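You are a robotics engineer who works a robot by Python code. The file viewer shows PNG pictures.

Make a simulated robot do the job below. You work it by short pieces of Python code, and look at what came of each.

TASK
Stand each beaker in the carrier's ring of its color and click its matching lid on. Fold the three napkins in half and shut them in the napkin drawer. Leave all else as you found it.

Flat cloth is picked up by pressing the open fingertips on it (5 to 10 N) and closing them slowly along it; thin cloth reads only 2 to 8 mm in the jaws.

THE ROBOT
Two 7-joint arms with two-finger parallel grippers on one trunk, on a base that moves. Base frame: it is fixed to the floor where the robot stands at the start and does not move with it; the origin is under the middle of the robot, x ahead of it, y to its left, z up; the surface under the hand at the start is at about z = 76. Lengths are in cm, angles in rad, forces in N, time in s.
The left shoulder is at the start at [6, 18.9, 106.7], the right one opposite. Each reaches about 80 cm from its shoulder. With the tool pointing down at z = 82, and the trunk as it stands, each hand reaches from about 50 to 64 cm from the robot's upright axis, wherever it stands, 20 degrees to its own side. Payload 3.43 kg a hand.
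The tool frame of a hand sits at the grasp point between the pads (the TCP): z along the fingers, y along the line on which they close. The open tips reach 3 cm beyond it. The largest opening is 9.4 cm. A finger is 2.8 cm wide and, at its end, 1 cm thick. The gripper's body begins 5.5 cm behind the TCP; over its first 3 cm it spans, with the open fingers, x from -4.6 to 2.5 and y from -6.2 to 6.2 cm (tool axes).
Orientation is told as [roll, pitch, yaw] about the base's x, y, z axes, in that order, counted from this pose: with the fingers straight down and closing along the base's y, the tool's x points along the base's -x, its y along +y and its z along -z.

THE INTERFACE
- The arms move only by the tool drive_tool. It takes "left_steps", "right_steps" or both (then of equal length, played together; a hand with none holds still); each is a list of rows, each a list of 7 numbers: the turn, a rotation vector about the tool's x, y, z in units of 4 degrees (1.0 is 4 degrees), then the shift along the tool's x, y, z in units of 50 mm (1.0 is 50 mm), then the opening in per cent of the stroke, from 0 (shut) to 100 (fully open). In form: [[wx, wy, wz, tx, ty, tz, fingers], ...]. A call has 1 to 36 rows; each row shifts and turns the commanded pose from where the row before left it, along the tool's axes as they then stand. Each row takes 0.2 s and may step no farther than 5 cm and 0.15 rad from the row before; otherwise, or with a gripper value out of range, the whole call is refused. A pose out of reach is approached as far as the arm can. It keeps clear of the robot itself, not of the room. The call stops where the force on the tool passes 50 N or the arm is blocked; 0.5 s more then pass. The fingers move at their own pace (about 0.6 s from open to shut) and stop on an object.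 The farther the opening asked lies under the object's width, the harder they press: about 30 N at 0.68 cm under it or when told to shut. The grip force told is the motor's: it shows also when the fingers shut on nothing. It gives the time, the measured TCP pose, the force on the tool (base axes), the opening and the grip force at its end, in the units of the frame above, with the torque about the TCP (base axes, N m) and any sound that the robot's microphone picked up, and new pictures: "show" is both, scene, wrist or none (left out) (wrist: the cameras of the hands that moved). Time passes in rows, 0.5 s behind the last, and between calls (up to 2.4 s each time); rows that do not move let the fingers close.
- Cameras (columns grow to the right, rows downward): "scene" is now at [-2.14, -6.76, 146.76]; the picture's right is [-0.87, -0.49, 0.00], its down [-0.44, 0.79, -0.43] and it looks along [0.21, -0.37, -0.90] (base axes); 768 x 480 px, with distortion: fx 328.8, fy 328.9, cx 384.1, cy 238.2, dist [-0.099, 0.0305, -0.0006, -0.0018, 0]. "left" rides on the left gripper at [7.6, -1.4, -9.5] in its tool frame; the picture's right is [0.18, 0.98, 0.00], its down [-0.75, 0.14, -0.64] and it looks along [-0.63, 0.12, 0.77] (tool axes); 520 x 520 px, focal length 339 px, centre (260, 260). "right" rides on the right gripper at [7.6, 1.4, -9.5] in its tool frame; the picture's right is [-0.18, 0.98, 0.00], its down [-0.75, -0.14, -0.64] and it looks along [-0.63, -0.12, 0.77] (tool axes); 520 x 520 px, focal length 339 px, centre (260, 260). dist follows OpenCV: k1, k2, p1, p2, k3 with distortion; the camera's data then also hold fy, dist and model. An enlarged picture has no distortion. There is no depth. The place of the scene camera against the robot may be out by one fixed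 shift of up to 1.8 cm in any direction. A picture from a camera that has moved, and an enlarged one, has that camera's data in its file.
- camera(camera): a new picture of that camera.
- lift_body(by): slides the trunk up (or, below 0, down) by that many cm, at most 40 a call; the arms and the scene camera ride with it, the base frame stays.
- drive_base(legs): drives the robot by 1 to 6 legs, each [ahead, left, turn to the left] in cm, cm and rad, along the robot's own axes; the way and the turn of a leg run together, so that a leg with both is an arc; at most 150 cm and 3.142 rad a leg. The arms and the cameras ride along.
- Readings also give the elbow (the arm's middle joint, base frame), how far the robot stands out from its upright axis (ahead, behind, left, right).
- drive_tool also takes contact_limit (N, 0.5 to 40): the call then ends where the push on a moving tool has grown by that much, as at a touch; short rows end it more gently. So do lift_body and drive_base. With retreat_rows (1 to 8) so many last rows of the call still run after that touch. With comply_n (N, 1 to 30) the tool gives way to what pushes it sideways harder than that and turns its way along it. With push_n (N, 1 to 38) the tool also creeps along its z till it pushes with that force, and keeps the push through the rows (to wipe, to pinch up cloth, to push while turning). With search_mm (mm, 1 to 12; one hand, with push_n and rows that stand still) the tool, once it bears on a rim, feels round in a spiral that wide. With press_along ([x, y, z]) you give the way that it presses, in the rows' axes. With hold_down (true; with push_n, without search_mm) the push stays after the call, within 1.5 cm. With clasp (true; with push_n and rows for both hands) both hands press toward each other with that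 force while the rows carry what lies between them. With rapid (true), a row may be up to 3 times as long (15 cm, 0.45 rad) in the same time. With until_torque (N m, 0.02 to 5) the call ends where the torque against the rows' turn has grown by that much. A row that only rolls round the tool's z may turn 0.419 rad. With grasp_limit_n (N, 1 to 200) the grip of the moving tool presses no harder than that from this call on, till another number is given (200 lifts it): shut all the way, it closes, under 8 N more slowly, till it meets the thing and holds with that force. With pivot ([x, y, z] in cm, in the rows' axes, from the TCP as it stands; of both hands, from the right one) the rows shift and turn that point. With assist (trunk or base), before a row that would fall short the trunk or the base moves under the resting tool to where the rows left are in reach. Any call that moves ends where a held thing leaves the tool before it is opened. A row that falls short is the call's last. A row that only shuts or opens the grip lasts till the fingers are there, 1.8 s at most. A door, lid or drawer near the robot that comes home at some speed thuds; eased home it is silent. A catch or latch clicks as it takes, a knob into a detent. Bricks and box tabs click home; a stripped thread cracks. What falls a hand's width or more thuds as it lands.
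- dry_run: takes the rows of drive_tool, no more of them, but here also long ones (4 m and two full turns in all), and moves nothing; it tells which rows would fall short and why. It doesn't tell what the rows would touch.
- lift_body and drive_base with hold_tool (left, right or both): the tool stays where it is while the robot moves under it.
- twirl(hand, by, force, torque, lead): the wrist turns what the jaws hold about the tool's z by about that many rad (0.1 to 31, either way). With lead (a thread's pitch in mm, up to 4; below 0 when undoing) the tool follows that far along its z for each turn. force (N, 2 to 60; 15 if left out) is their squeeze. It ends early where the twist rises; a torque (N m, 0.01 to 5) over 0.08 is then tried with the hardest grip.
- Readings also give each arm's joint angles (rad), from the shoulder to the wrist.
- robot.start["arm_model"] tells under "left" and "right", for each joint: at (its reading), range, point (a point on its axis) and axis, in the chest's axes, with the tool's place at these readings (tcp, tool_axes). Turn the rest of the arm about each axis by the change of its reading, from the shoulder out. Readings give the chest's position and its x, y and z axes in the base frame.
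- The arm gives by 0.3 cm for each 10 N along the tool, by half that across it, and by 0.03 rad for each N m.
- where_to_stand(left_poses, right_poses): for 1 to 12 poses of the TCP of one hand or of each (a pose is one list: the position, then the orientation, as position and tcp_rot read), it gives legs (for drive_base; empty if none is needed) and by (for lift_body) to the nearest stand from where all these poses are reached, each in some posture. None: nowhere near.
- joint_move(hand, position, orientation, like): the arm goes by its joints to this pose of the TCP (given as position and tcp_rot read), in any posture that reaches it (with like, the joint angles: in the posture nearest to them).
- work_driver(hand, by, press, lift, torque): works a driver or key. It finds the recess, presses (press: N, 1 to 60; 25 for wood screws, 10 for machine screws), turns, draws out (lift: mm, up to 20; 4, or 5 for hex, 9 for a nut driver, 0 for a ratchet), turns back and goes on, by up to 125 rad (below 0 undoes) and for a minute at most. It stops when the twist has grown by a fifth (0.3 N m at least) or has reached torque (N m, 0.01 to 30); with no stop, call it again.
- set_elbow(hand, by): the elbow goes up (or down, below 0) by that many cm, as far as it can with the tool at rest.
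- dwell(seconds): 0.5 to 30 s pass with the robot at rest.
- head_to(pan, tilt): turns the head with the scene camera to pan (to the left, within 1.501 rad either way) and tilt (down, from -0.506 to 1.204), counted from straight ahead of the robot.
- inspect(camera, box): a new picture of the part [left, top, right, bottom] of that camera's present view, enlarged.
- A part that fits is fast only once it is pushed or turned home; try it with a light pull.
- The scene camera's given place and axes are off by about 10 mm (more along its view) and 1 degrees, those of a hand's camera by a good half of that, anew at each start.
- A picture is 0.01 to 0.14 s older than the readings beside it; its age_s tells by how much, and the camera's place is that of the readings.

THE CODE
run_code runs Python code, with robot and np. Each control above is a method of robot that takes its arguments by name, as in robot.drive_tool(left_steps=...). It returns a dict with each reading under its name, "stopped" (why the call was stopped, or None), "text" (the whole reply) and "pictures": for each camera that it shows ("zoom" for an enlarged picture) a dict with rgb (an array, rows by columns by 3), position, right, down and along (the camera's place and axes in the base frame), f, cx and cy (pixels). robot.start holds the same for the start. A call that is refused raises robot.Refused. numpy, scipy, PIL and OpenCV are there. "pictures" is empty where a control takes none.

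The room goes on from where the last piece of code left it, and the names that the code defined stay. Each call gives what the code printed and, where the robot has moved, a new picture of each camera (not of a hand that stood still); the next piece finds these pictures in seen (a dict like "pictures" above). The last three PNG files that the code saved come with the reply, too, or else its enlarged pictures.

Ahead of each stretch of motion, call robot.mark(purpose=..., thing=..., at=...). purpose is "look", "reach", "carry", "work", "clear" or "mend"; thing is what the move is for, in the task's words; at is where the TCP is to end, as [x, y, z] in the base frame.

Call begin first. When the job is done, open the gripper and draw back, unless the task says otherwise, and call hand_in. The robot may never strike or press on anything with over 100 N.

Request:
begin()

```text
The code runs in /workdir/runs/start0.
clock: 0.0
left_position: [40.76, -6.62, 85.08]
left_tcp_rot: [0.007, 0.003, 0.001]
left_ft_force: [0.0, 0.0, 0.0]
left_wrist_torque: [0.0, 0.0, 0.0]
left_grip_width: 9.4
left_finger_force: 0.0
left_joint angles: [-0.634, 0.73, 0.141, 1.67, -0.003, 0.604, 0.639]
left_elbow: [26.1, 4.1, 126.11]
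right_position: [23.07, -34.75, 79.69]
right_tcp_rot: [-0.002, -0.002, -0.005]
right_ft_force: [0.0, 0.0, 0.0]
right_wrist_torque: [0.0, 0.0, 0.0]
right_grip_width: 9.4
right_finger_force: 0.0
right_joint angles: [0.747, 0.344, 0.644, 2.189, 0.005, -0.04, -0.747]
right_elbow: [21.11, -32.82, 127.5]
trunk travel left (down, up): [-63.9, 35.1]
robot x, y, heading: [-0.24, 0.01, 0.001]
stands out: [46.0, 23.0, 28.0, 41.0]
chest position: [0.13, -0.15, 106.63]
chest axes: [[1.0, 0.0, -0.0012], [0.0, 1.0, 0.0014], [0.0012, -0.0014, 1.0]]
head pan, tilt: [-1.059, 1.129]
at 0 s; pictures: scene, right, left
```

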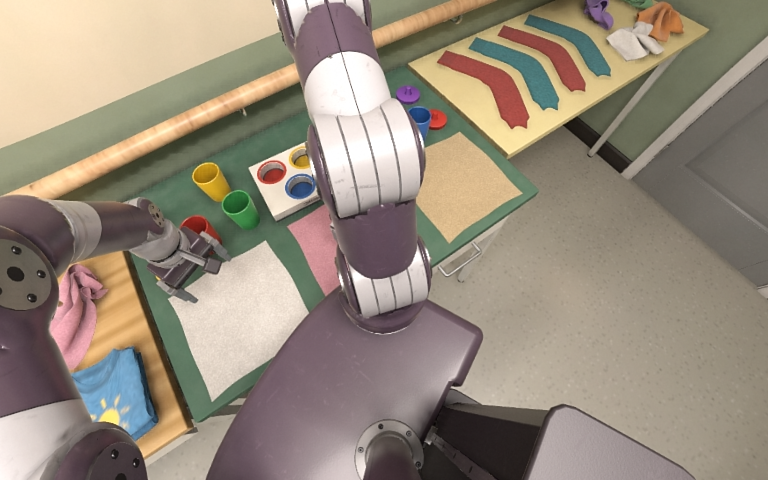

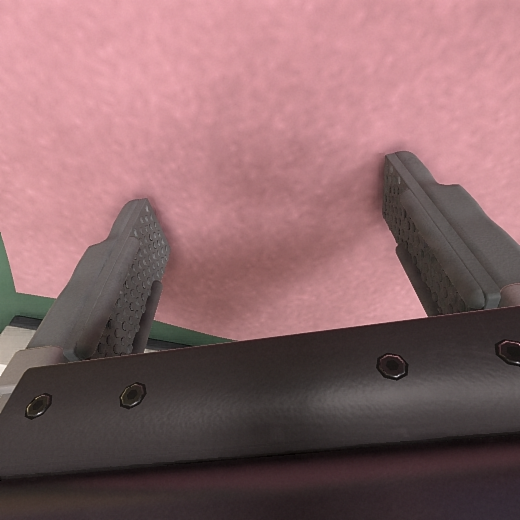

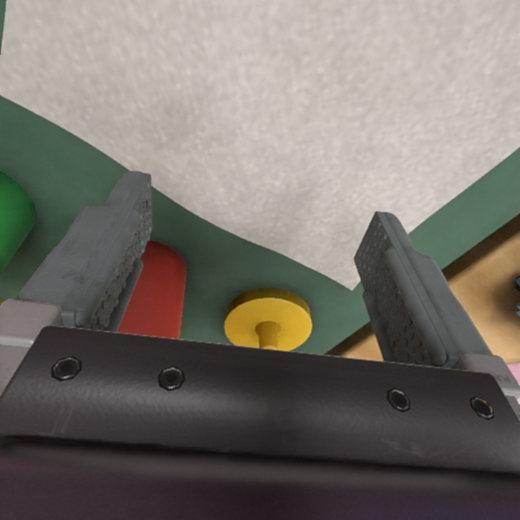

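```python
import numpy as np, cv2, json
from PIL import Image
s=robot.start
for k,v in s.items():
    if k=='pictures':
        for c,p in v.items():
            print(c,{kk:(vv if kk!='rgb' else vv.shape) for kk,vv in p.items()})
    elif k!='text': print(k,v)
print([m for m in dir(robot) if not m.startswith('_')])
r=robot.inspect(camera='scene',box=[130,100,370,300])
r=robot.inspect(camera='scene',box=[360,60,560,300])
```

```text
stopped None
clock 0.0
left_position [40.76, -6.62, 85.08]
left_tcp_rot [0.007, 0.003, 0.001]
left_ft_force [0.0, 0.0, 0.0]
left_wrist_torque [0.0, 0.0, 0.0]
left_grip_width 9.4
left_finger_force 0.0
left_joint angles [-0.634, 0.73, 0.141, 1.67, -0.003, 0.604, 0.639]
left_elbow [26.1, 4.1, 126.11]
right_position [23.07, -34.75, 79.69]
right_tcp_rot [-0.002, -0.002, -0.005]
right_ft_force [0.0, 0.0, 0.0]
right_wrist_torque [0.0, 0.0, 0.0]
right_grip_width 9.4
right_finger_force 0.0
right_joint angles [0.747, 0.344, 0.644, 2.189, 0.005, -0.04, -0.747]
right_elbow [21.11, -32.82, 127.5]
trunk travel left (down, up) [-63.9, 35.1]
robot x, y, heading [-0.24, 0.01, 0.001]
stands out [46.0, 23.0, 28.0, 41.0]
chest position [0.13, -0.15, 106.63]
chest axes [[1.0, 0.0, -0.0012], [0.0, 1.0, 0.0014], [0.0012, -0.0014, 1.0]]
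head pan, tilt [-1.059, 1.129]
scene {'position': array([ -2.14,  -6.76, 146.76]), 'right': array([-8.723e-01, -4.890e-01,  4.000e-04]), 'down': array([-0.4425,  0.7891, -0.426 ]), 'along': array([ 0.208 , -0.3718, -0.9047]), 'f': 328.8, 'cx': 384.1, 'cy': 238.2, 'fy': 328.9, 'dist': array([-0.099 ,  0.0305, -0.0006, -0.0018,  0.    ]), 'model': 'radial', 'age_s': 0.032, 'rgb': (480, 768, 3)}
right {'position': array([ 15.39, -33.26,  89.13]), 'right': array([ 0.1888,  0.982 , -0.0022]), 'down': array([ 0.7518, -0.1431,  0.6437]), 'along': array([ 0.6318, -0.1232, -0.7653]), 'f': 339.4, 'cx': 260.0, 'cy': 260.0, 'age_s': 0.034, 'rgb': (520, 520, 3)}
left {'position': array([33.19, -8.13, 94.65]), 'right': array([-0.1861,  0.9825,  0.0067]), 'down': array([0.7563, 0.1388, 0.6393]), 'along': array([ 0.6271,  0.124 , -0.769 ]), 'f': 339.4, 'cx': 260.0, 'cy': 260.0, 'age_s': 0.042, 'rgb': (520, 520, 3)}
arm_model {'left': {'at': [-0.63321, 0.73007, 0.14207, 1.67098, -0.00436, 0.60406, 0.63879], 'range': [[-2.25147, 2.25147], [-0.31416, 2.70526], [-0.45379, 1.65806], [0.03491, 2.56563], [-2.86234, 2.86234], [-2.00713, 0.95993], [-3.00197, 3.00197]], 'point': [[5.88, 19.02, -9.98], [5.87, 19.03, 0.02], [14.39, 12.78, 11.87], [25.98, 4.28, 19.45], [32.22, -0.31, 14.27], [40.6, -6.46, -0.9], [40.58, -6.44, -7.9]], 'axis': [[-0.0012, 0.0014, 1.0], [0.5918, 0.8061, -0.0004], [0.5918, 0.8061, -0.0004], [0.5918, 0.8061, -0.0004], [-0.4552, 0.3346, 0.8251], [0.5946, 0.804, 0.002], [0.0018, -0.0039, 1.0]], 'slides': [False, False, False, False, False, False, False], 'tcp': [40.56, -6.38, -21.4], 'tool_axes': [[-1.0, -0.002, 0.0018], [-0.002, 1.0, 0.0039], [-0.0018, 0.0039, -1.0]]}, 'right': {'at': [0.74752, 0.34435, 0.6442, 2.18794, 0.00436, -0.03979, -0.747], 'range': [[-2.25147, 2.25147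], [-0.31416, 2.70526], [-0.45379, 1.65806], [0.03491, 2.56563], [-2.86234, 2.86234], [-2.00713, 0.95993], [-3.00197, 3.00197]], 'point': [[5.88, -18.75, -9.93], [5.87, -18.74, 0.07], [9.78, -22.36, 15.03], [20.9, -32.66, 20.89], [23.23, -34.82, 12.12], [22.78, -34.41, -6.26], [22.81, -34.45, -13.26]], 'axis': [[0.0012, -0.0014, -1.0], [0.6798, 0.7334, -0.0002], [0.6798, 0.7334, -0.0002], [0.6798, 0.7334, -0.0002], [-0.0244, 0.0223, -0.9995], [0.6831, 0.7304, -0.0003], [0.0046, -0.0048, -1.0]], 'slides': [False, False, False, False, False, False, False], 'tcp': [22.88, -34.51, -26.76], 'tool_axes': [[-1.0, 0.005, -0.0047], [0.005, 1.0, -0.0048], [0.0046, -0.0048, -1.0]]}}
['Refused', 'start']
at 0 s; pictures: 002_zoom.png, 003_zoom.png
```

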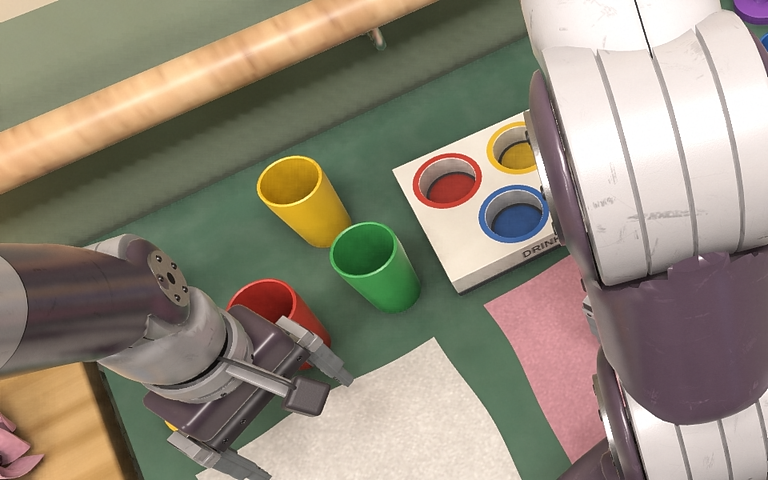

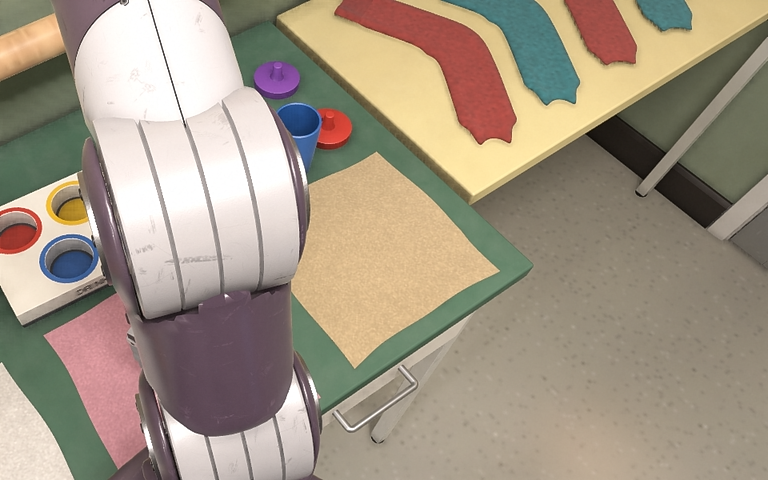

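```python
def ray(p,u,v):
    f=p['f'];fy=p.get('fy',f)
    if p.get('dist') is not None and np.any(p.get('dist')):
        K=np.array([[f,0,p['cx']],[0,fy,p['cy']],[0,0,1]])
        x,y=cv2.undistortPointsIter(np.array([[[u,v]]],float),K,np.array(p['dist'],float),None,None,(3,100,1e-9))[0,0]
    else: x=(u-p['cx'])/f;y=(v-p['cy'])/fy
    d=np.array(p['along'])+x*np.array(p['right'])+y*np.array(p['down'])
    return np.array(p['position'],float),d/np.linalg.norm(d)
def hit(p,u,v,z=76):
    o,d=ray(p,u,v);return o+d*(z-o[2])/d[2]
def proj(p,X):
    X=np.atleast_2d(np.array(X,float))-p['position']
    c=np.stack([X@p['right'],X@p['down'],X@p['along']],1)
    f=p['f'];fy=p.get('fy',f)
    K=np.array([[f,0,p['cx']],[0,fy,p['cy']],[0,0,1]])
    dist=np.array(p['dist'],float) if p.get('dist') is not None else np.zeros(5)
    return cv2.projectPoints(c,np.zeros(3),np.zeros(3),K,dist)[0][:,0]
S0=s['pictures']['scene']
np.set_printoptions(precision=2,suppress=True)
for n,(u,v) in dict(tFL=(198,420),tFR=(537,190),tBR=(403,66),tBL=(120,200),w1=(265,241),w2=(168,300),w3=(212,400),pink1=(288,226),tan1=(460,132),tan2=(522,193),tan3=(449,243),ycup=(219,195),gcup=(247,221),carr=(276,221),purple=(408,95),redlid=(436,119)).items():
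    print(n,hit(S0,u,v))
```

```text
tFL [26.66 16.58 76.  ]
tFR [-14.08 -67.67  76.  ]
tBR [ 39.1  -93.13  76.  ]
tBL [ 80.87 -11.25  76.  ]
w1 [ 38.64 -21.24  76.  ]
w2 [49.23  1.63 76.  ]
w3 [26.62 12.27 76.  ]
pink1 [ 36.17 -27.24  76.  ]
tan1 [ 11.58 -75.72  76.  ]
tan2 [-10.83 -64.71  76.  ]
tan3 [  0.07 -42.28  76.  ]
ycup [ 57.59 -25.68  76.  ]
gcup [ 46.03 -23.34  76.  ]
carr [ 39.62 -26.9   76.  ]
purple [ 31.41 -81.71  76.  ]
redlid [ 19.69 -76.84  76.  ]
at 0 s; pictures: none, as the robot has not moved
```

```python
FL=np.array([26.66,16.58]);FR=np.array([-14.08,-67.67])
U=(FR-FL)/np.linalg.norm(FR-FL);V=np.array([-U[1],U[0]])
HEAD=np.arctan2(V[1],V[0]);print(U,V,HEAD)
def T2B(u,v,z=None):
    p=FL+u*U+v*V
    return p if z is None else np.array([p[0],p[1],z])
def B2T(p):
    p=np.array(p,float);d=p[:2]-FL
    return np.array([d@U,d@V]+list(p[2:]))
st=dict(s)
def upd(r):
    for k,v in r.items():
        if k not in('text','pictures'): st[k]=v
    return r
def brief(r):
    upd(r)
    print('stopped:',r.get('stopped'),'| t',r.get('clock'))
    for h in('left','right'):
        if h+'_position' in r:
            print(h,'T',B2T(r[h+'_position']),'rot',r[h+'_tcp_rot'],'F',r[h+'_ft_force'],'w',r[h+'_grip_width'],'gf',r[h+'_finger_force'])
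    return r
def leg_to(u,v,hd):
    x,y,h=st['robot x, y, heading']
    d=T2B(u,v)-np.array([x,y]);c,s_=np.cos(h),np.sin(h)
    d=np.array([c*d[0]+s_*d[1],-s_*d[0]+c*d[1]]);th=hd-h
    if abs(th)>1e-4:
        M=np.array([[np.sin(th),-(1-np.cos(th))],[1-np.cos(th),np.sin(th)]])/th
        d=np.linalg.solve(M,d)
    return [float(d[0]),float(d[1]),float(th)]
robot.mark(purpose='reach',thing='beakers',at=[40.8,-6.6,103.0])
r=brief(robot.lift_body(by=18))
L=leg_to(47,-13,HEAD);print(L)
r=brief(robot.drive_base(legs=[L],hold_tool='left'))
print(r['text'])
print(B2T(r['robot x, y, heading'][:2]))
robot.mark(purpose='look',thing='beakers and carrier',at=st['left_position'])
r=upd(robot.head_to(pan=0,tilt=1.05))
```

```text
[-0.44 -0.9 ] [ 0.9  -0.44] -0.45040999574166507
stopped: None | t 2.8
left T [ 14.75  22.82 103.04] rot [0.007, 0.005, 0.001] F [0.2, 0.4, -0.2] w 9.4 gf 0.0
right T [47.8  19.1  97.61] rot [0.0, -0.002, -0.005] F [0.0, -0.1, 0.1] w 9.4 gf 0.1
[-0.6625591884914177, -20.92859076414987, -0.45140999574166507]
stopped: None | t 7.8
left T [ 14.63  22.54 103.04] rot [0.004, 0.009, 0.021] F [0.0, -0.1, -0.2] w 9.4 gf 0.1
right T [81.73 11.11 97.7 ] rot [-0.002, -0.002, -0.44] F [0.0, -0.3, 0.3] w 9.4 gf 0.0
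clock: 7.8
left_position: [40.58, -6.4, 103.04]
left_tcp_rot: [0.004, 0.009, 0.021]
left_ft_force: [0.0, -0.1, -0.2]
left_wrist_torque: [0.02, 0.0, 0.0]
left_grip_width: 9.4
left_finger_force: 0.1
left_joint angles: [0.424, 0.447, 0.311, 2.049, -0.009, 0.342, 0.04]
left_elbow: [28.51, -6.3, 147.98]
right_position: [1.08, -61.83, 97.7]
right_tcp_rot: [-0.002, -0.002, -0.44]
right_ft_force: [0.0, -0.3, 0.3]
right_wrist_torque: [0.04, 0.0, 0.0]
right_grip_width: 9.4
right_finger_force: 0.0
right_joint angles: [0.749, 0.344, 0.639, 2.189, 0.0, -0.035, -0.744]
right_elbow: [-0.01, -59.3, 145.39]
trunk travel left (down, up): [-81.8, 17.2]
robot x, y, heading: [-5.16, -20.43, -0.437]
stands out: [41.0, 26.0, 38.0, 41.0]
chest position: [-5.1, -20.72, 124.51]
chest axes: [[0.9067, -0.4219, -0.001], [0.4219, 0.9067, -0.0002], [0.001, -0.0003, 1.0]]
head pan, tilt: [-1.059, 1.129]
[ 47.17 -12.53]
at 10 s; pictures: scene, right, left
```

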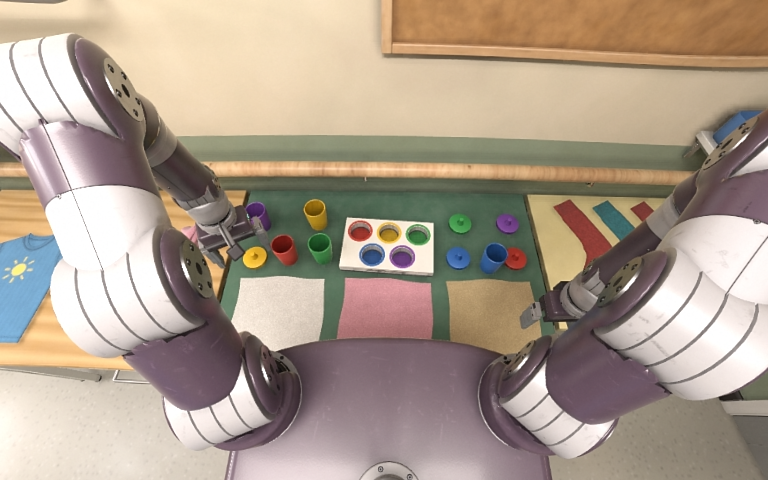

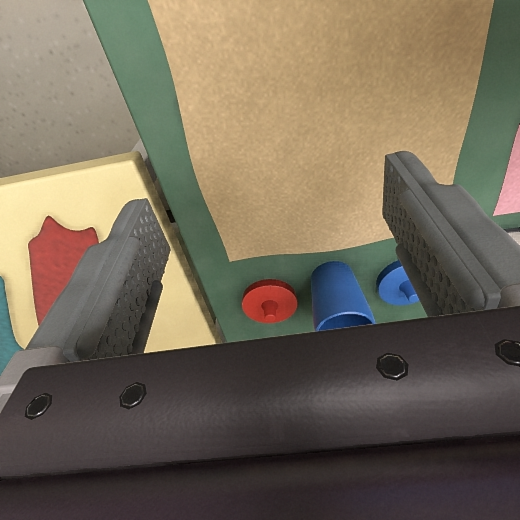

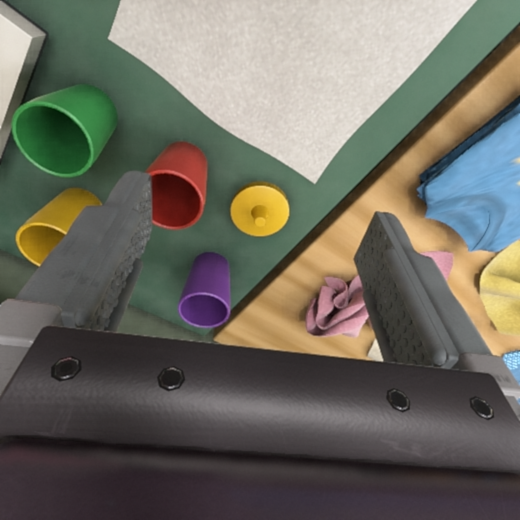

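```python
P={}
P['S1']=seen['scene'];P['L1']=seen['left'];P['R1']=seen['right']
print({k:v for k,v in seen['scene'].items() if k!='rgb'})
P['Za']=robot.inspect(camera='scene',box=[225,190,353,280])['pictures']['zoom']
P['Zb']=robot.inspect(camera='scene',box=[323,200,451,285])['pictures']['zoom']
P['Zc']=robot.inspect(camera='scene',box=[425,200,553,285])['pictures']['zoom']
for k in('Za','Zb','Zc'):print({kk:(v if kk!='rgb' else v.shape) for kk,v in P[k].items()})
```

```text
{'position': array([ -3.  , -21.74, 165.28]), 'right': array([-0.42, -0.91, -0.  ]), 'down': array([-0.79,  0.37, -0.5 ]), 'along': array([ 0.45, -0.21, -0.87]), 'f': 328.8, 'cx': 384.1, 'cy': 238.2, 'fy': 328.9, 'dist': array([-0.1 ,  0.03, -0.  , -0.  ,  0.  ]), 'model': 'radial', 'age_s': 0.051}
{'position': array([ -3.  , -21.74, 165.28]), 'right': array([-0.42, -0.91, -0.  ]), 'down': array([-0.79,  0.37, -0.5 ]), 'along': array([ 0.45, -0.21, -0.87]), 'f': 1716.1, 'cx': 889.6, 'cy': 256.8, 'age_s': 0.051, 'rgb': (480, 768, 3)}
{'position': array([ -3.  , -21.74, 165.28]), 'right': array([-0.42, -0.91, -0.  ]), 'down': array([-0.79,  0.37, -0.5 ]), 'along': array([ 0.45, -0.21, -0.87]), 'f': 1845.8, 'cx': 366.8, 'cy': 215.6, 'age_s': 0.051, 'rgb': (480, 768, 3)}
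{'position': array([ -3.  , -21.74, 165.28]), 'right': array([-0.42, -0.91, -0.  ]), 'down': array([-0.79,  0.37, -0.5 ]), 'along': array([ 0.45, -0.21, -0.87]), 'f': 1804.7, 'cx': -206.7, 'cy': 215.1, 'age_s': 0.051, 'rgb': (480, 768, 3)}
at 10 s; pictures: 008_zoom.png, 009_zoom.png, 010_zoom.png
```

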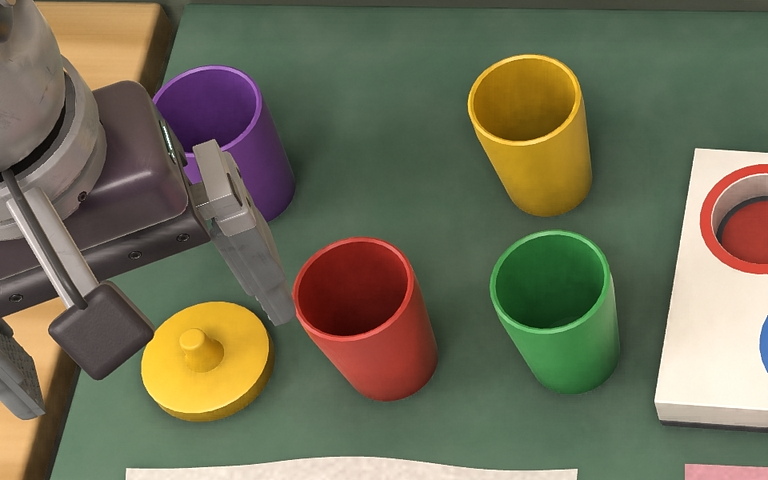

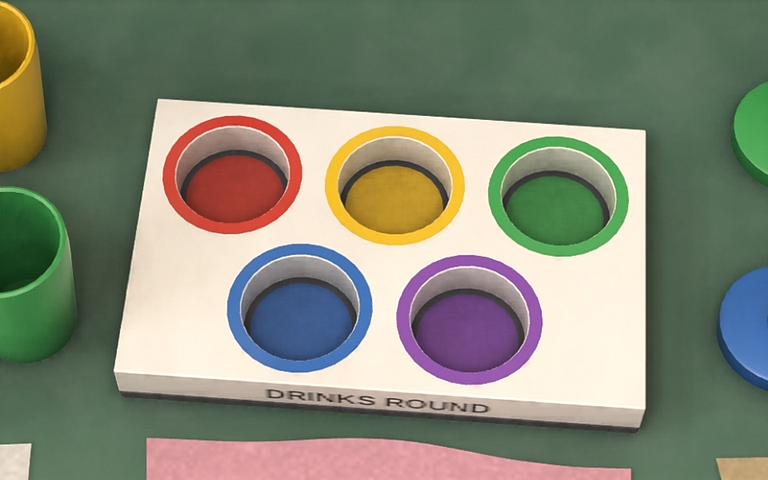

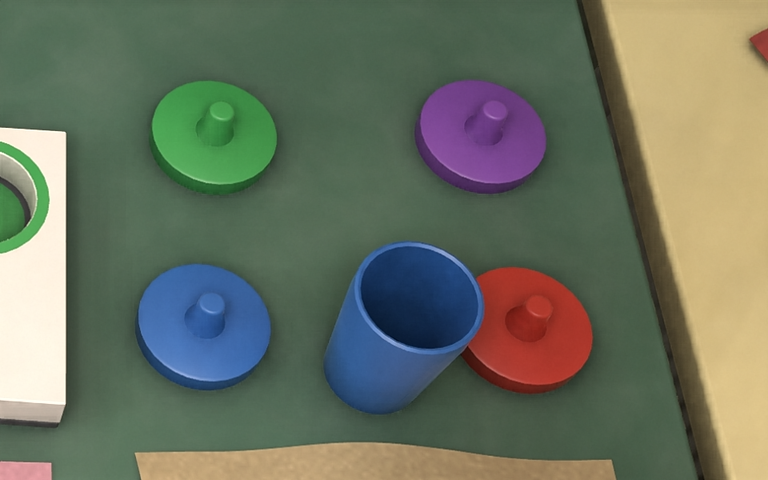

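```python
from scipy.optimize import least_squares
from scipy.ndimage import map_coordinates, gaussian_filter
from scipy.spatial.transform import Rotation as Rot
def tri(obs):
    A=np.zeros((3,3));b=np.zeros(3);R=[]
    for p,u,v in obs:
        o,d=ray(p,u,v);M=np.eye(3)-np.outer(d,d);A+=M;b+=M@o;R.append((o,M))
    X=np.linalg.solve(A,b)
    return X,[np.linalg.norm(M@(X-o)) for o,M in R]
def show(p,name,box=None,sc=2,pts=None,curves=None):
    im=p['rgb'].copy()
    if box is None: box=[0,0,im.shape[1],im.shape[0]]
    im=im[box[1]:box[3],box[0]:box[2]]
    im=cv2.resize(im,None,fx=sc,fy=sc,interpolation=cv2.INTER_CUBIC)
    f=lambda q:(int(round(((q[0]-box[0]+.5)*sc-.5)*16)),int(round(((q[1]-box[1]+.5)*sc-.5)*16)))
    for q in (pts if pts is not None else []): cv2.circle(im,f(q),24,(0,255,255),-1,cv2.LINE_AA,4)
    for c in (curves or []):
        for q in c: cv2.circle(im,f(q),10,(255,255,255),-1,cv2.LINE_AA,4)
    Image.fromarray(im).save(name)
# napkin corners and lid, triangulated
for n,o in dict(wBL=[(P['Za'],126,468),(P['L1'],315,183)],wBR=[(P['Za'],577,469),(P['L1'],108,39)],ylidtip=[(P['Za'],192,338),(P['L1'],260,222)],
   grim=[(P['Za'],552,282),(P['L1'],53,138)],tanBR=[(P['Zc'],612,460),(P['R1'],229,261)],redtip=[(P['Zc'],538,306),(P['R1'],269,318)]).items():
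    X,e=tri(o);print(n,B2T(X),np.round(e,2))
PL=P['Lz1']=robot.inspect(camera='left',box=[0,60,300,360])['pictures']['zoom']
PR=P['Rz1']=robot.inspect(camera='right',box=[210,180,440,380])['pictures']['zoom']
```

```text
wBL [ 2.31 27.85 73.53] [0.53 0.53]
wBR [28.56 29.12 71.93] [0.22 0.22]
ylidtip [-3.01 45.05 56.68] [0.18 0.18]
grim [27.67 36.76 80.94] [0.32 0.32]
tanBR [87.46 24.53 81.31] [0.17 0.17]
redtip [84.75 32.37 82.59] [0.25 0.25]
at 10 s; pictures: 011_zoom.png, 012_zoom.png
```

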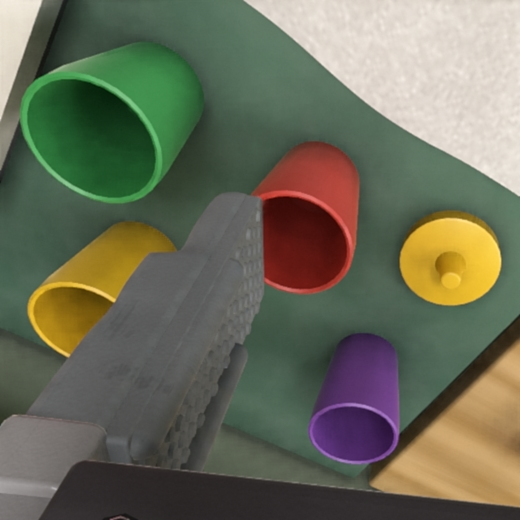

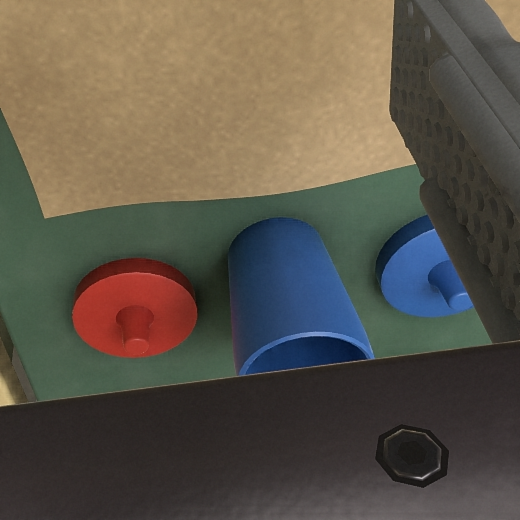

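```python
for n,o in dict(wBL=[(P['Za'],126,468),(P['L1'],315,183),(s['pictures']['left'],352,290)],wBR=[(P['Za'],577,469),(P['L1'],108,39),(S0,265,241),(s['pictures']['left'],0,95)],
   tanBR=[(P['Zc'],612,460),(P['R1'],229,261),(S0,460,132)],pinkBL=[(P['Zb'],147,438),(S0,288,226)],pinkBR=[(P['Zb'],631,469),(P['R1'],493,215)]).items():
    print(n,[B2T(hit(p,u,v,76.1))[:2] for p,u,v in o])
X,e=tri([(P['L1'],315,183),(s['pictures']['left'],352,290)]);print(B2T(X),e)
for n,z,(p,u,v) in [('tBL',76,(P['S1'],249,191)),('tBR',76,(P['S1'],524,194)),('tL',76,(P['S1'],220,305)),('tR',76,(P['S1'],545,290))]:
    print(n,B2T(hit(p,u,v,z)))
```

```text
wBL [array([ 4.13, 26.85]), array([ 2.91, 27.03]), array([ 2.63, 27.18])]
wBR [array([29.37, 27.15]), array([27.68, 28.04]), array([28.84, 27.18]), array([27.13, 28.01])]
tanBR [array([90.13, 26.78]), array([88.71, 28.62]), array([89.58, 26.54])]
pinkBL [array([35.4 , 27.56]), array([35.31, 27.58])]
pinkBR [array([60.51, 26.19]), array([59.29, 27.21])]
[ 3.17 26.86 76.69] [np.float64(0.008899608385953103), np.float64(0.008899608385953722)]
tBL [-0.48 59.33 76.  ]
tBR [94.95 59.47 76.  ]
tL [-0.06 18.36 76.  ]
tR [94.32 24.22 76.  ]
at 10 s; pictures: none, as the robot has not moved
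```

```python
def circ(X,r,a):
    return np.array(X)[None,:]+r*(np.cos(a)[:,None]*np.r_[U,0][None]+np.sin(a)[:,None]*np.r_[V,0][None])
def edges(p,X,r,arc=(0,360),w=4,n=72,sig=0.8,mask=None,thr=4):
    a=np.radians(np.linspace(arc[0],arc[1],n,endpoint=False))
    q=proj(p,circ(X,r,a));q2=proj(p,circ(X,r,a+1e-3));t=q2-q;t/=np.linalg.norm(t,axis=1)[:,None]
    nr=np.stack([t[:,1],-t[:,0]],1)
    key='_g%.1f'%sig
    if key not in p: p[key]=gaussian_filter(p['rgb'].astype(float),(sig,sig,0))
    im=p[key];ss=np.arange(-w,w+.01,.25);out=[]
    for i in range(n):
        if not(2<q[i,0]<im.shape[1]-3 and 2<q[i,1]<im.shape[0]-3):continue
        if mask is not None and not mask(q[i]):continue
        g=0
        for dt in(-1,0,1):
            pts=q[i]+dt*t[i]+ss[:,None]*nr[i]
            pr=np.stack([map_coordinates(im[:,:,c],[pts[:,1],pts[:,0]],order=1,mode='nearest') for c in range(3)],1)
            g=g+np.gradient(pr,axis=0)*4/3
        g=gaussian_filter(np.linalg.norm(g,axis=1),1.5)*np.exp(-.5*(ss/(1.3*w))**2)
        j=np.argmax(g)
        if g[j]>thr and 0<j<len(ss)-1:
            d=(g[j-1]-g[j+1])/(2*(g[j-1]-2*g[j]+g[j+1])-1e-9)
            out.append(q[i]+(ss[j]+.25*d)*nr[i])
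    return np.array(out)
def rays(p,pts):
    pts=np.array(pts,float);f=p['f'];fy=p.get('fy',f)
    if p.get('dist') is not None and np.any(p.get('dist')):
        K=np.array([[f,0,p['cx']],[0,fy,p['cy']],[0,0,1]])
        xy=cv2.undistortPointsIter(pts[:,None,:],K,np.array(p['dist'],float),None,None,(3,100,1e-9))[:,0]
    else: xy=np.stack([(pts[:,0]-p['cx'])/f,(pts[:,1]-p['cy'])/fy],1)
    return np.array(p['along'])[None]+xy[:,:1]*np.array(p['right'])[None]+xy[:,1:]*np.array(p['down'])[None]
def hits(p,pts,z):
    d=rays(p,pts);o=np.array(p['position']);return o+d*((z-o[2])/d[:,2:3])
def fit2d(H,r=None):
    c=H[:,:2].mean(0)
    A=np.c_[2*H[:,:2],np.ones(len(H))];x=np.linalg.lstsq(A,(H[:,:2]**2).sum(1),rcond=None)[0];c=x[:2];r0=np.sqrt(x[2]+c@c)
    f=lambda x:np.linalg.norm(H[:,:2]-x[:2],axis=1)-(x[2] if r is None else r)
    o=least_squares(f,np.r_[c,r0],loss='cauchy',f_scale=.03)
    return o.x[:2],(o.x[2] if r is None else r),np.median(abs(o.fun))
def fitc(p,pts,z,arc=(0,360),r=None,ws=(4,3,2),mask=None):
    c,rr,e=fit2d(hits(p,pts,z),r)
    for w in ws:
        E=edges(p,np.r_[c,z],rr,arc,w,mask=mask);c,rr,e=fit2d(hits(p,E,z),r)
    return np.r_[c,z],rr,e,E
Za,Zb,Zc=P['Za'],P['Zb'],P['Zc']
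rimpts=dict(red=(Za,[(293,290),(355,237),(415,285),(350,341)]),green=(Za,[(490,285),(552,230),(612,280),(552,335)]),yellow=(Za,[(468,102),(528,54),(582,100),(525,145)]),
  purple=(Za,[(153,97),(213,65),(263,105),(225,150)]),blue=(Zc,[(354,290),(410,242),(484,302),(425,354)]))
botpts=dict(red=[(352,385),(388,401),(420,390),(437,360)],green=[(538,380),(570,393),(603,382),(620,350)],yellow=[(515,203),(548,216),(578,207),(592,182)],purple=[(270,221),(286,207),(295,185)],blue=[(325,368),(340,397),(375,413),(405,404)])
cur={id(Za):[],id(Zc):[]}
RIM={}
for k,(p,pts) in rimpts.items():
    cb,rb,e=fit2d(hits(p,botpts[k],76))
    out=[]
    X,rr,e,E=fitc(p,pts,86,arc=(0,360) if k!='purple' else(-70,160));cur[id(p)].append(E);RIM[k]=(p,E)
    # height at which rim stands over the bottom
    zs=np.arange(82,90,.1);d=[np.linalg.norm(fit2d(hits(p,E,z))[0]-cb) for z in zs]
    print(k,'bottom',B2T(cb),rb,'rim@86',B2T(X),rr,e,'z*',zs[np.argmin(d)],min(d))
show(Za,'a.png',sc=1,curves=cur[id(Za)])
ringpts=dict(red=[(163,177),(235,115),(302,173),(232,234)],yellow=[(325,186),(395,126),(465,186),(395,245)],green=[(488,195),(557,136),(628,197),(560,256)],blue=[(227,308),(300,243),(373,308),(299,373)],purple=[(397,319),(469,254),(543,320),(471,384)])
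RING={};cc=[]
for k,pts in ringpts.items():
    X,rr,e,E=fitc(Zb,pts,80);cc.append(E)
    E2=edges(Zb,X,rr*.8,w=4);c2,r2,e2=fit2d(hits(Zb,E2,80));cc.append(E2)
    RING[k]=(E,E2);print(k,B2T(X),rr,e,B2T(c2),r2,e2)
show(Zb,'b.png',sc=1,curves=cc)
for a,b in [((114,372),(121,397)),((645,408),(640,432))]:
    B=hit(Zb,*b,76);zs=np.arange(77,83,.05);d=[np.linalg.norm(hit(Zb,*a,z)[:2]-B[:2]) for z in zs];print('carrier h',zs[np.argmin(d)],min(d),B2T(B))
```

```text
red bottom [17.92 33.8 ] 2.6048082980861906 rim@86 [18.47 33.12 86.  ] 3.150095202967958 0.014324212466074515 z* 84.69999999999985 0.07586082966774928
green bottom [28.44 34.5 ] 2.6430400792815805 rim@86 [28.78 33.67 86.  ] 3.1304928776654606 0.016372285123115837 z* 84.49999999999986 0.006240675487905676
yellow bottom [25.7  46.27] 2.5834840673478467 rim@86 [26.03 45.34 86.  ] 3.1372226896110433 0.01693405708681106 z* 84.69999999999985 0.026408601302888475
purple bottom [ 7.18 45.34] 2.9007552810805826 rim@86 [ 8.18 44.26 86.  ] 3.134866154261601 0.013818452987246932 z* 84.29999999999987 0.18833758579369633
blue bottom [78.18 31.83] 2.4800001564596745 rim@86 [77.82 31.14 86.  ] 3.00360058223801 0.014662478325030204 z* 84.79999999999984 0.11956565509191928
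red [39.38 41.37 80.  ] 3.748773215212801 0.007761751749103762 [39.39 41.39] 3.0762258340654554 0.017110605292495862
yellow [48.15 40.81 80.  ] 3.749547896593944 0.0068087615861904816 [48.17 40.83] 3.0761480594686055 0.013604602738951144
green [56.91 40.26 80.  ] 3.7496808753490805 0.00796213172211857 [56.92 40.28] 3.078961817712217 0.014964506597151317
blue [43.27 33.37 80.  ] 3.7552557810737195 0.0048650431280856665 [43.28 33.4 ] 3.0760779731906878 0.014415755416199216
purple [52.05 32.81 80.  ] 3.7561825918143534 0.00565446765401556 [52.06 32.84] 3.07460074161346 0.016177023522123912
carrier h 79.09999999999988 0.006822052848937744 [33.84 29.91 76.  ]
carrier h 78.99999999999989 0.1329128564052633 [61.11 28.31 76.  ]
at 10 s; pictures: a.png, b.png
```

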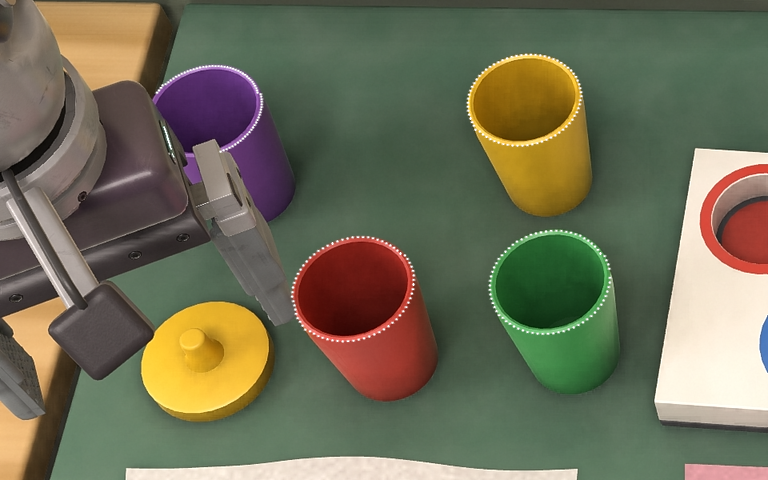

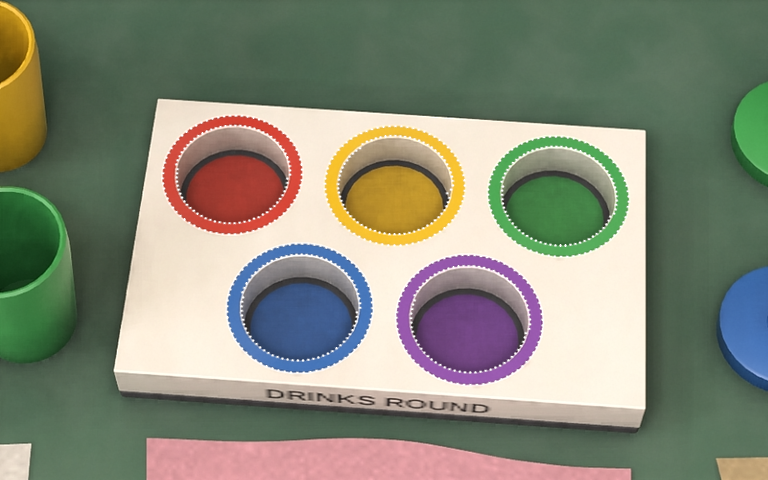

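```python
def vz(p,u,v):
    o,d=ray(p,u,v);o=B2T(o);return np.array([o[1],o[2]]),np.array([d[:2]@V,d[2]])
for nm,a,b in [('rail centre',(P['S1'],384,170),(S0,200,115)),('rail centre',(P['S1'],384,170),(S0,430,18)),('dado',(P['S1'],384,139),(S0,200,80))]:
    o1,d1=vz(*a);o2,d2=vz(*b);t=np.linalg.solve(np.c_[d1,-d2],o2-o1);print(nm,o1+t[0]*d1)
o,d=vz(P['S1'],384,170)
for z in(84,88,92,96):print(z,o+d*(z-o[1])/d[1])
lidpts=dict(green=(Zc,[(152,130),(210,81),(277,135),(217,184)],(221,111),(222,193)),purple=(Zc,[(420,128),(477,80),(546,135),(488,181)],(495,110),(485,192)),
 blue=(Zc,[(138,318),(200,264),(271,326),(208,381)],(210,303),(208,389)),red=(Zc,[(492,272),(525,267),(592,330),(535,384),(480,358)],(538,306),(530,392)),yellow=(Za,[(142,365),(215,302),(270,350),(200,412)],(192,338),(205,421)))
LID={};cc=[]
for k,(p,pts,tip,low) in lidpts.items():
    c,rr,e=fit2d(hits(p,pts,77.3));
    X,rr,e,E=fitc(p,pts,77.3,ws=(2,2),arc=(0,360) if k!='red' else (-140,140));LID[k]=(p,E,X)
    if p is Zc:cc.append(E)
    zs=np.arange(77,84,.05);d=[np.linalg.norm(hit(p,*tip,z)[:2]-X[:2]) for z in zs]
    zs2=np.arange(74,78,.05);d2=[abs(np.linalg.norm(hit(p,*low,z)[:2]-X[:2])-rr) for z in zs2]
    print(k,B2T(X),rr,e,'tip z',zs[np.argmin(d)],min(d),'low',zs2[np.argmin(d2)])
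show(Zc,'c.png',sc=2,box=[100,50,620,430],curves=cc)
# ---- kinematics
R0=np.diag([-1.,1,-1])
def rpy2R(a): return Rot.from_euler('xyz',a).as_matrix()@R0
def R2rpy(R): return Rot.from_matrix(R@R0).as_euler('xyz')
def pose(h): return np.array(st[h+'_position'],float),rpy2R(st[h+'_tcp_rot'])
AM=s['arm_model']
def fk(h,q,chest=None):
    m=AM[h];pts=np.array(m['point']+[m['tcp']],float);ax=np.array(m['axis'],float);Rt=np.array(m['tool_axes'],float).T
    for i in range(7):
        Ri=Rot.from_rotvec(ax[i]/np.linalg.norm(ax[i])*(q[i]-m['at'][i])).as_matrix()
        pts[i+1:]=(pts[i+1:]-pts[i])@Ri.T+pts[i];ax[i+1:]=ax[i+1:]@Ri.T;Rt=Ri@Rt
    cp,C=chest if chest is not None else (np.array(st['chest position']),np.array(st['chest axes']).T)
    return pts@C.T+cp,C@Rt
for h in('left','right'):
    pts,Rt=fk(h,st[h+'_joint angles']);print(h,pts[-1],st[h+'_position'],R2rpy(Rt))
print(robot.dry_run(left_steps=[[0,0,1,0.2,0,0,100]])['text'])
```

```text
rail centre [52.49 94.79]
rail centre [55.09 91.87]
dado [67.11 92.67]
84 [62.07 84.  ]
88 [58.52 88.  ]
92 [54.97 92.  ]
96 [51.42 96.  ]
green [70.86 46.31 77.3 ] 3.5506723029793075 0.010359819119304614 tip z 79.44999999999986 0.03017962715166342 low 76.29999999999987
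purple [86.38 46.58 77.3 ] 3.54953637659599 0.009861417661935379 tip z 79.44999999999986 0.010439829116754399 low 76.29999999999987
blue [69.08 34.06 77.3 ] 3.557984019583572 0.006349360820676386 tip z 79.39999999999986 0.09226753637368446 low 76.29999999999987
red [86.48 34.1  77.3 ] 3.554979070182373 0.006306966385439372 tip z 79.44999999999986 0.060812364649874905 low 76.34999999999987
yellow [ 7.59 33.29 77.3 ] 3.5715962491287145 0.007991017595736505 tip z 79.49999999999986 0.048326655704921735 low 76.14999999999988
left [ 40.5   -6.3  103.08] [40.58, -6.44, 103.06] [0.   0.01 0.02]
right [  1.05 -61.76  97.82] [1.08, -61.85, 97.69] [-0.   -0.   -0.44]
every row is in reach
at 10 s; pictures: scene, c.png
```

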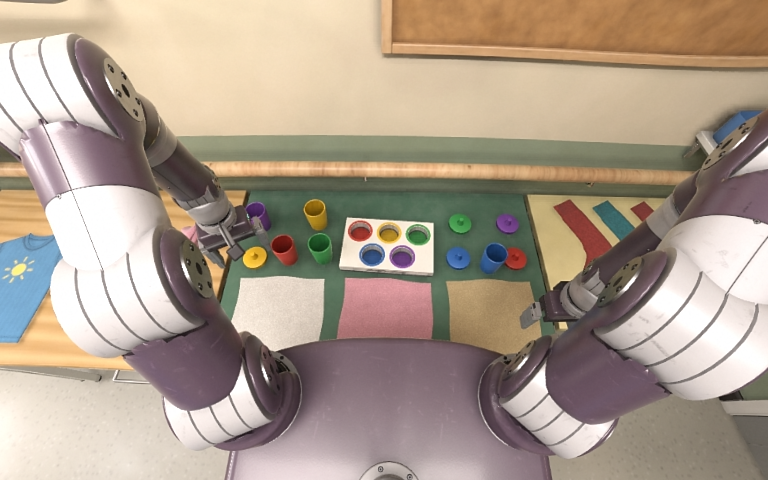

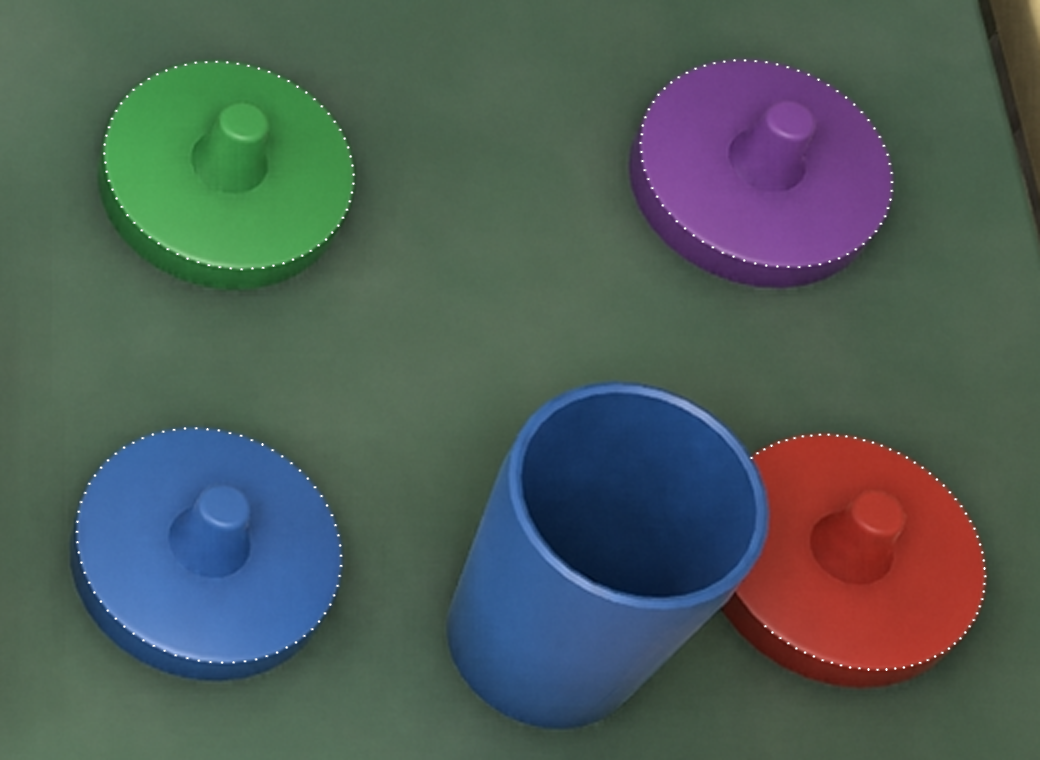

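```python
import os,glob
print(sorted(glob.glob('*')))
im=Image.open('002_zoom.png');print(im.info)
P['Zr']=robot.inspect(camera='scene',box=[300,130,460,210])['pictures']['zoom']
P['Zh']=robot.inspect(camera='scene',box=[150,170,290,280])['pictures']['zoom']
P['Zh2']=robot.inspect(camera='scene',box=[510,250,650,340])['pictures']['zoom']
```

```text
['a.png', 'b.png', 'c.png', 'now.json', 'pics', 'printed.txt']
Traceback (most recent call last):
  File "code9", line 4, in <module>
    im=Image.open('002_zoom.png');print(im.info)
FileNotFoundError: [Errno 2] No such file or directory: '002_zoom.png'
at 10 s; pictures: none, as the robot has not moved
```

```python
print(sorted(glob.glob('pics/*')))
im=Image.open(sorted(glob.glob('pics/*002*'))[0]);print(im.info)
P['Zr']=robot.inspect(camera='scene',box=[300,130,460,210])['pictures']['zoom']
P['Zh']=robot.inspect(camera='scene',box=[150,170,290,280])['pictures']['zoom']
P['Zh2']=robot.inspect(camera='scene',box=[510,250,650,340])['pictures']['zoom']
```

```text
['pics/000_left.json', 'pics/000_left.png', 'pics/000_right.json', 'pics/000_right.png', 'pics/000_scene.json', 'pics/000_scene.png', 'pics/001_left.json', 'pics/001_left.png', 'pics/001_right.json', 'pics/001_right.png', 'pics/001_scene.json', 'pics/001_scene.png', 'pics/002_zoom.json', 'pics/002_zoom.png', 'pics/003_zoom.json', 'pics/003_zoom.png', 'pics/005_scene.json', 'pics/005_scene.png', 'pics/006_scene.json', 'pics/006_scene.png', 'pics/007_left.json', 'pics/007_left.png', 'pics/007_right.json', 'pics/007_right.png', 'pics/007_scene.json', 'pics/007_scene.png', 'pics/008_zoom.json', 'pics/008_zoom.png', 'pics/009_zoom.json', 'pics/009_zoom.png', 'pics/010_zoom.json', 'pics/010_zoom.png', 'pics/011_zoom.json', 'pics/011_zoom.png', 'pics/012_zoom.json', 'pics/012_zoom.png',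 'pics/014_left.json', 'pics/014_left.png', 'pics/014_right.json', 'pics/014_right.png', 'pics/014_scene.json', 'pics/014_scene.png']
Traceback (most recent call last):
  File "code10", line 3, in <module>
    im=Image.open(sorted(glob.glob('pics/*002*'))[0]);print(im.info)
PIL.UnidentifiedImageError: cannot identify image file 'pics/002_zoom.json'
at 10 s; pictures: none, as the robot has not moved
```

```python
def load(n):
    j=json.load(open('pics/%s.json'%n));p={k:(np.array(v) if isinstance(v,list) else v) for k,v in j.items()}
    p['rgb']=np.array(Image.open('pics/%s.png'%n).convert('RGB'));return p
P['Z0a']=load('002_zoom');P['Z0b']=load('003_zoom');print({k:v for k,v in P['Z0a'].items() if k!='rgb'})
P['Zr']=robot.inspect(camera='scene',box=[300,130,460,210])['pictures']['zoom']
P['Zh']=robot.inspect(camera='scene',box=[150,170,290,280])['pictures']['zoom']
P['Zh2']=robot.inspect(camera='scene',box=[510,250,650,340])['pictures']['zoom']
```

```text
{'position': array([ -2.14,  -6.76, 146.76]), 'right': array([-0.87, -0.49,  0.  ]), 'down': array([-0.44,  0.79, -0.43]), 'along': array([ 0.21, -0.37, -0.9 ]), 'f': 744.2, 'cx': 705.0, 'cy': 332.1, 'age_s': 0.032}
at 10 s; pictures: 015_zoom.png, 016_zoom.png, 017_zoom.png
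```

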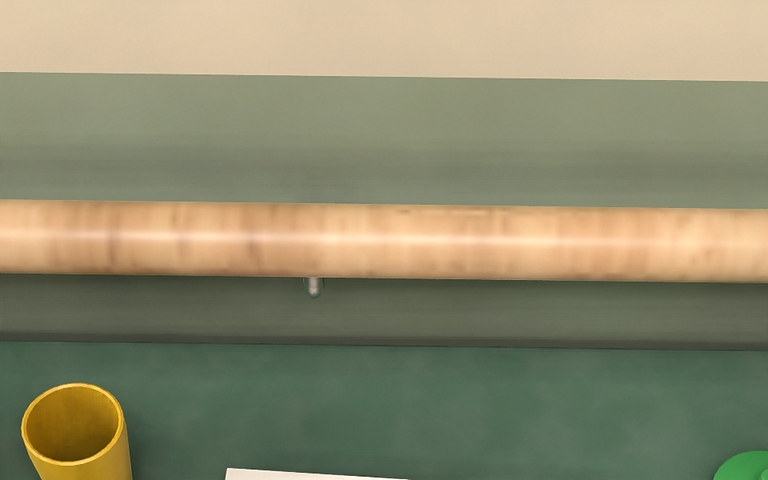

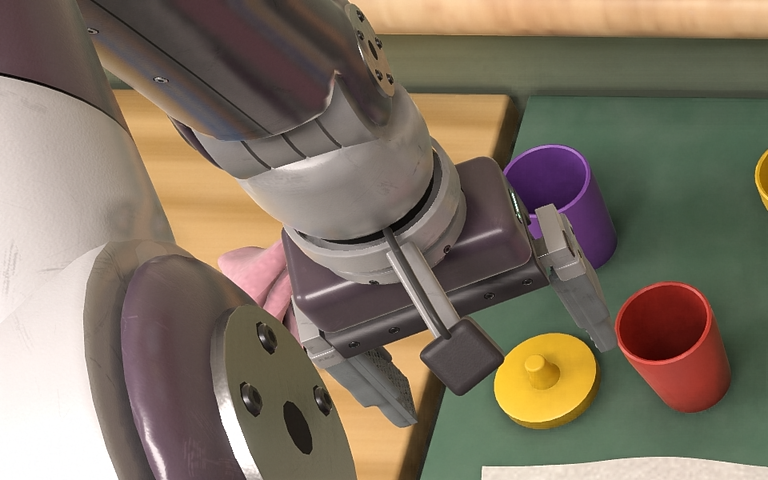

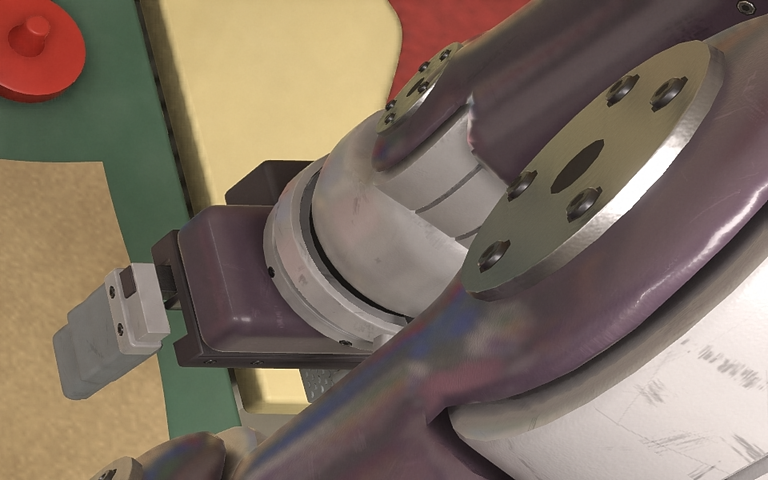

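```python
OBS=[]   # (pic, cam, view, kind, obj, pts)
def addc(p,cam,view,obj,E): OBS.append((p,cam,view,'c',obj,np.array(E,float)))
def addp(p,cam,view,obj,uv): OBS.append((p,cam,view,'p',obj,np.array([uv],float)))
for k in('red','green','yellow','purple'): addc(Za,'scene','S1','rim_'+k,RIM[k][1])
X,rr,e,E=fitc(Zc,[(354,290),(410,242),(484,302),(425,355)],84.6,r=3.19,ws=(1.5,1.5));addc(Zc,'scene','S1','rim_blue',E);print(B2T(X),e,fit2d(hits(Zc,E,84.6)))
for k in RING: addc(Zb,'scene','S1','ring_'+k,RING[k][0])
for k in LID: addc(LID[k][0],'scene','S1','lid_'+k,LID[k][1])
Z0a,Z0b,Lz1,Rz1=P['Z0a'],P['Z0b'],P['Lz1'],P['Rz1']
cc={}
def auto(p,cam,view,obj,pts,z,arc=(0,360),ws=(2,1.5),r=None,mask=None):
    X,rr,e,E=fitc(p,pts,z,arc=arc,ws=ws,r=r,mask=mask);addc(p,cam,view,obj,E);cc.setdefault(id(p),[]).append(E);print(view,obj,B2T(X),round(rr,2),round(e,3),len(E))
auto(Z0a,'scene','S0','rim_yellow',[(258,185),(292,155),(323,176),(288,205)],84.6)
auto(Z0a,'scene','S0','rim_green',[(330,252),(365,222),(396,247),(362,277)],84.6)
auto(Z0a,'scene','S0','ring_red',[(413,182),(448,153),(482,178),(446,209)],79.1)
auto(Z0a,'scene','S0','ring_blue',[(479,215),(515,185),(540,193),(514,243)],79.1,mask=lambda q:q[0]<543)
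auto(Z0b,'scene','S0','lid_purple',[(254,76),(275,61),(299,78),(278,93)],77.3,mask=lambda q:not(265<q[0]<290 and q[1]<68))
auto(Lz1,'left','L1','rim_green',[(21,115),(65,72),(163,160),(122,202)],84.6)
auto(Lz1,'left','L1','rim_red',[(290,189),(345,220),(356,250),(305,294)],84.6,mask=lambda q:q[0]>268)
auto(Lz1,'left','L1','rim_purple',[(309,430),(350,402),(399,435),(357,463)],84.6)
auto(Lz1,'left','L1','lid_yellow',[(400,258),(448,217),(501,262),(455,305)],77.3)
auto(Rz1,'right','R1','lid_red',[(72,314),(130,272),(197,315),(160,353)],77.3,mask=lambda q:not(118<q[0]<152 and q[1]>340))
addp(Za,'scene','S1','wBL',(126,468));addp(P['L1'],'left','L1','wBL',(315,183));addp(s['pictures']['left'],'left','L0','wBL',(352,290))
addp(Za,'scene','S1','wBR',(577,469));addp(P['L1'],'left','L1','wBR',(108,39));addp(Z0a,'scene','S0','wBR',(434,337))
addp(Zc,'scene','S1','tanBR',(612,460));addp(Rz1,'right','R1','tanBR',(45,218));addp(Z0b,'scene','S0','tanBR',(376,152))
addp(Zb,'scene','S1','pinkBL',(147,438));addp(Z0a,'scene','S0','pinkBL',(484,305))
addp(Zb,'scene','S1','pinkBR',(631,469));addp(P['R1'],'right','R1','pinkBR',(493,215))
addp(Zb,'scene','S1','carBL',(158,99));addp(Z0a,'scene','S0','carBL',(392,169))
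addp(Zr,'scene','S1','brk',(314,290)) if (Zr:=P['Zr']) else 0;addp(Z0a,'scene','S0','brk',(379,44))
show(Z0a,'a.png',box=[230,20,560,350],sc=3,curves=cc[id(Z0a)]);show(Lz1,'b.png',sc=2,curves=cc[id(Lz1)]);show(Rz1,'c.png',box=[0,150,520,400],sc=2,curves=cc[id(Rz1)])
```

```text
[78.2  31.92 84.6 ] 0.01920507426866469 (array([ 21.36, -67.71]), np.float64(3.185238056766361), np.float64(0.01811329668681827))
S0 rim_yellow [25.3  46.55 84.6 ] 3.22 0.009 72
S0 rim_green [28.12 34.63 84.6 ] 3.2 0.01 71
S0 ring_red [38.99 42.1  79.1 ] 3.79 0.009 72
S0 ring_blue [42.93 33.99 79.1 ] 3.79 0.005 59
S0 lid_purple [85.87 46.54 77.3 ] 3.54 0.008 59
L1 rim_green [26.58 35.03 84.6 ] 3.15 0.009 71
L1 rim_red [16.25 34.22 84.6 ] 3.15 0.01 47
L1 rim_purple [ 5.77 45.24 84.6 ] 3.16 0.01 72
L1 lid_yellow [ 6.12 33.56 77.3 ] 3.53 0.003 72
R1 lid_red [84.97 35.81 77.3 ] 3.57 0.012 66
at 10 s; pictures: a.png, b.png, c.png
```

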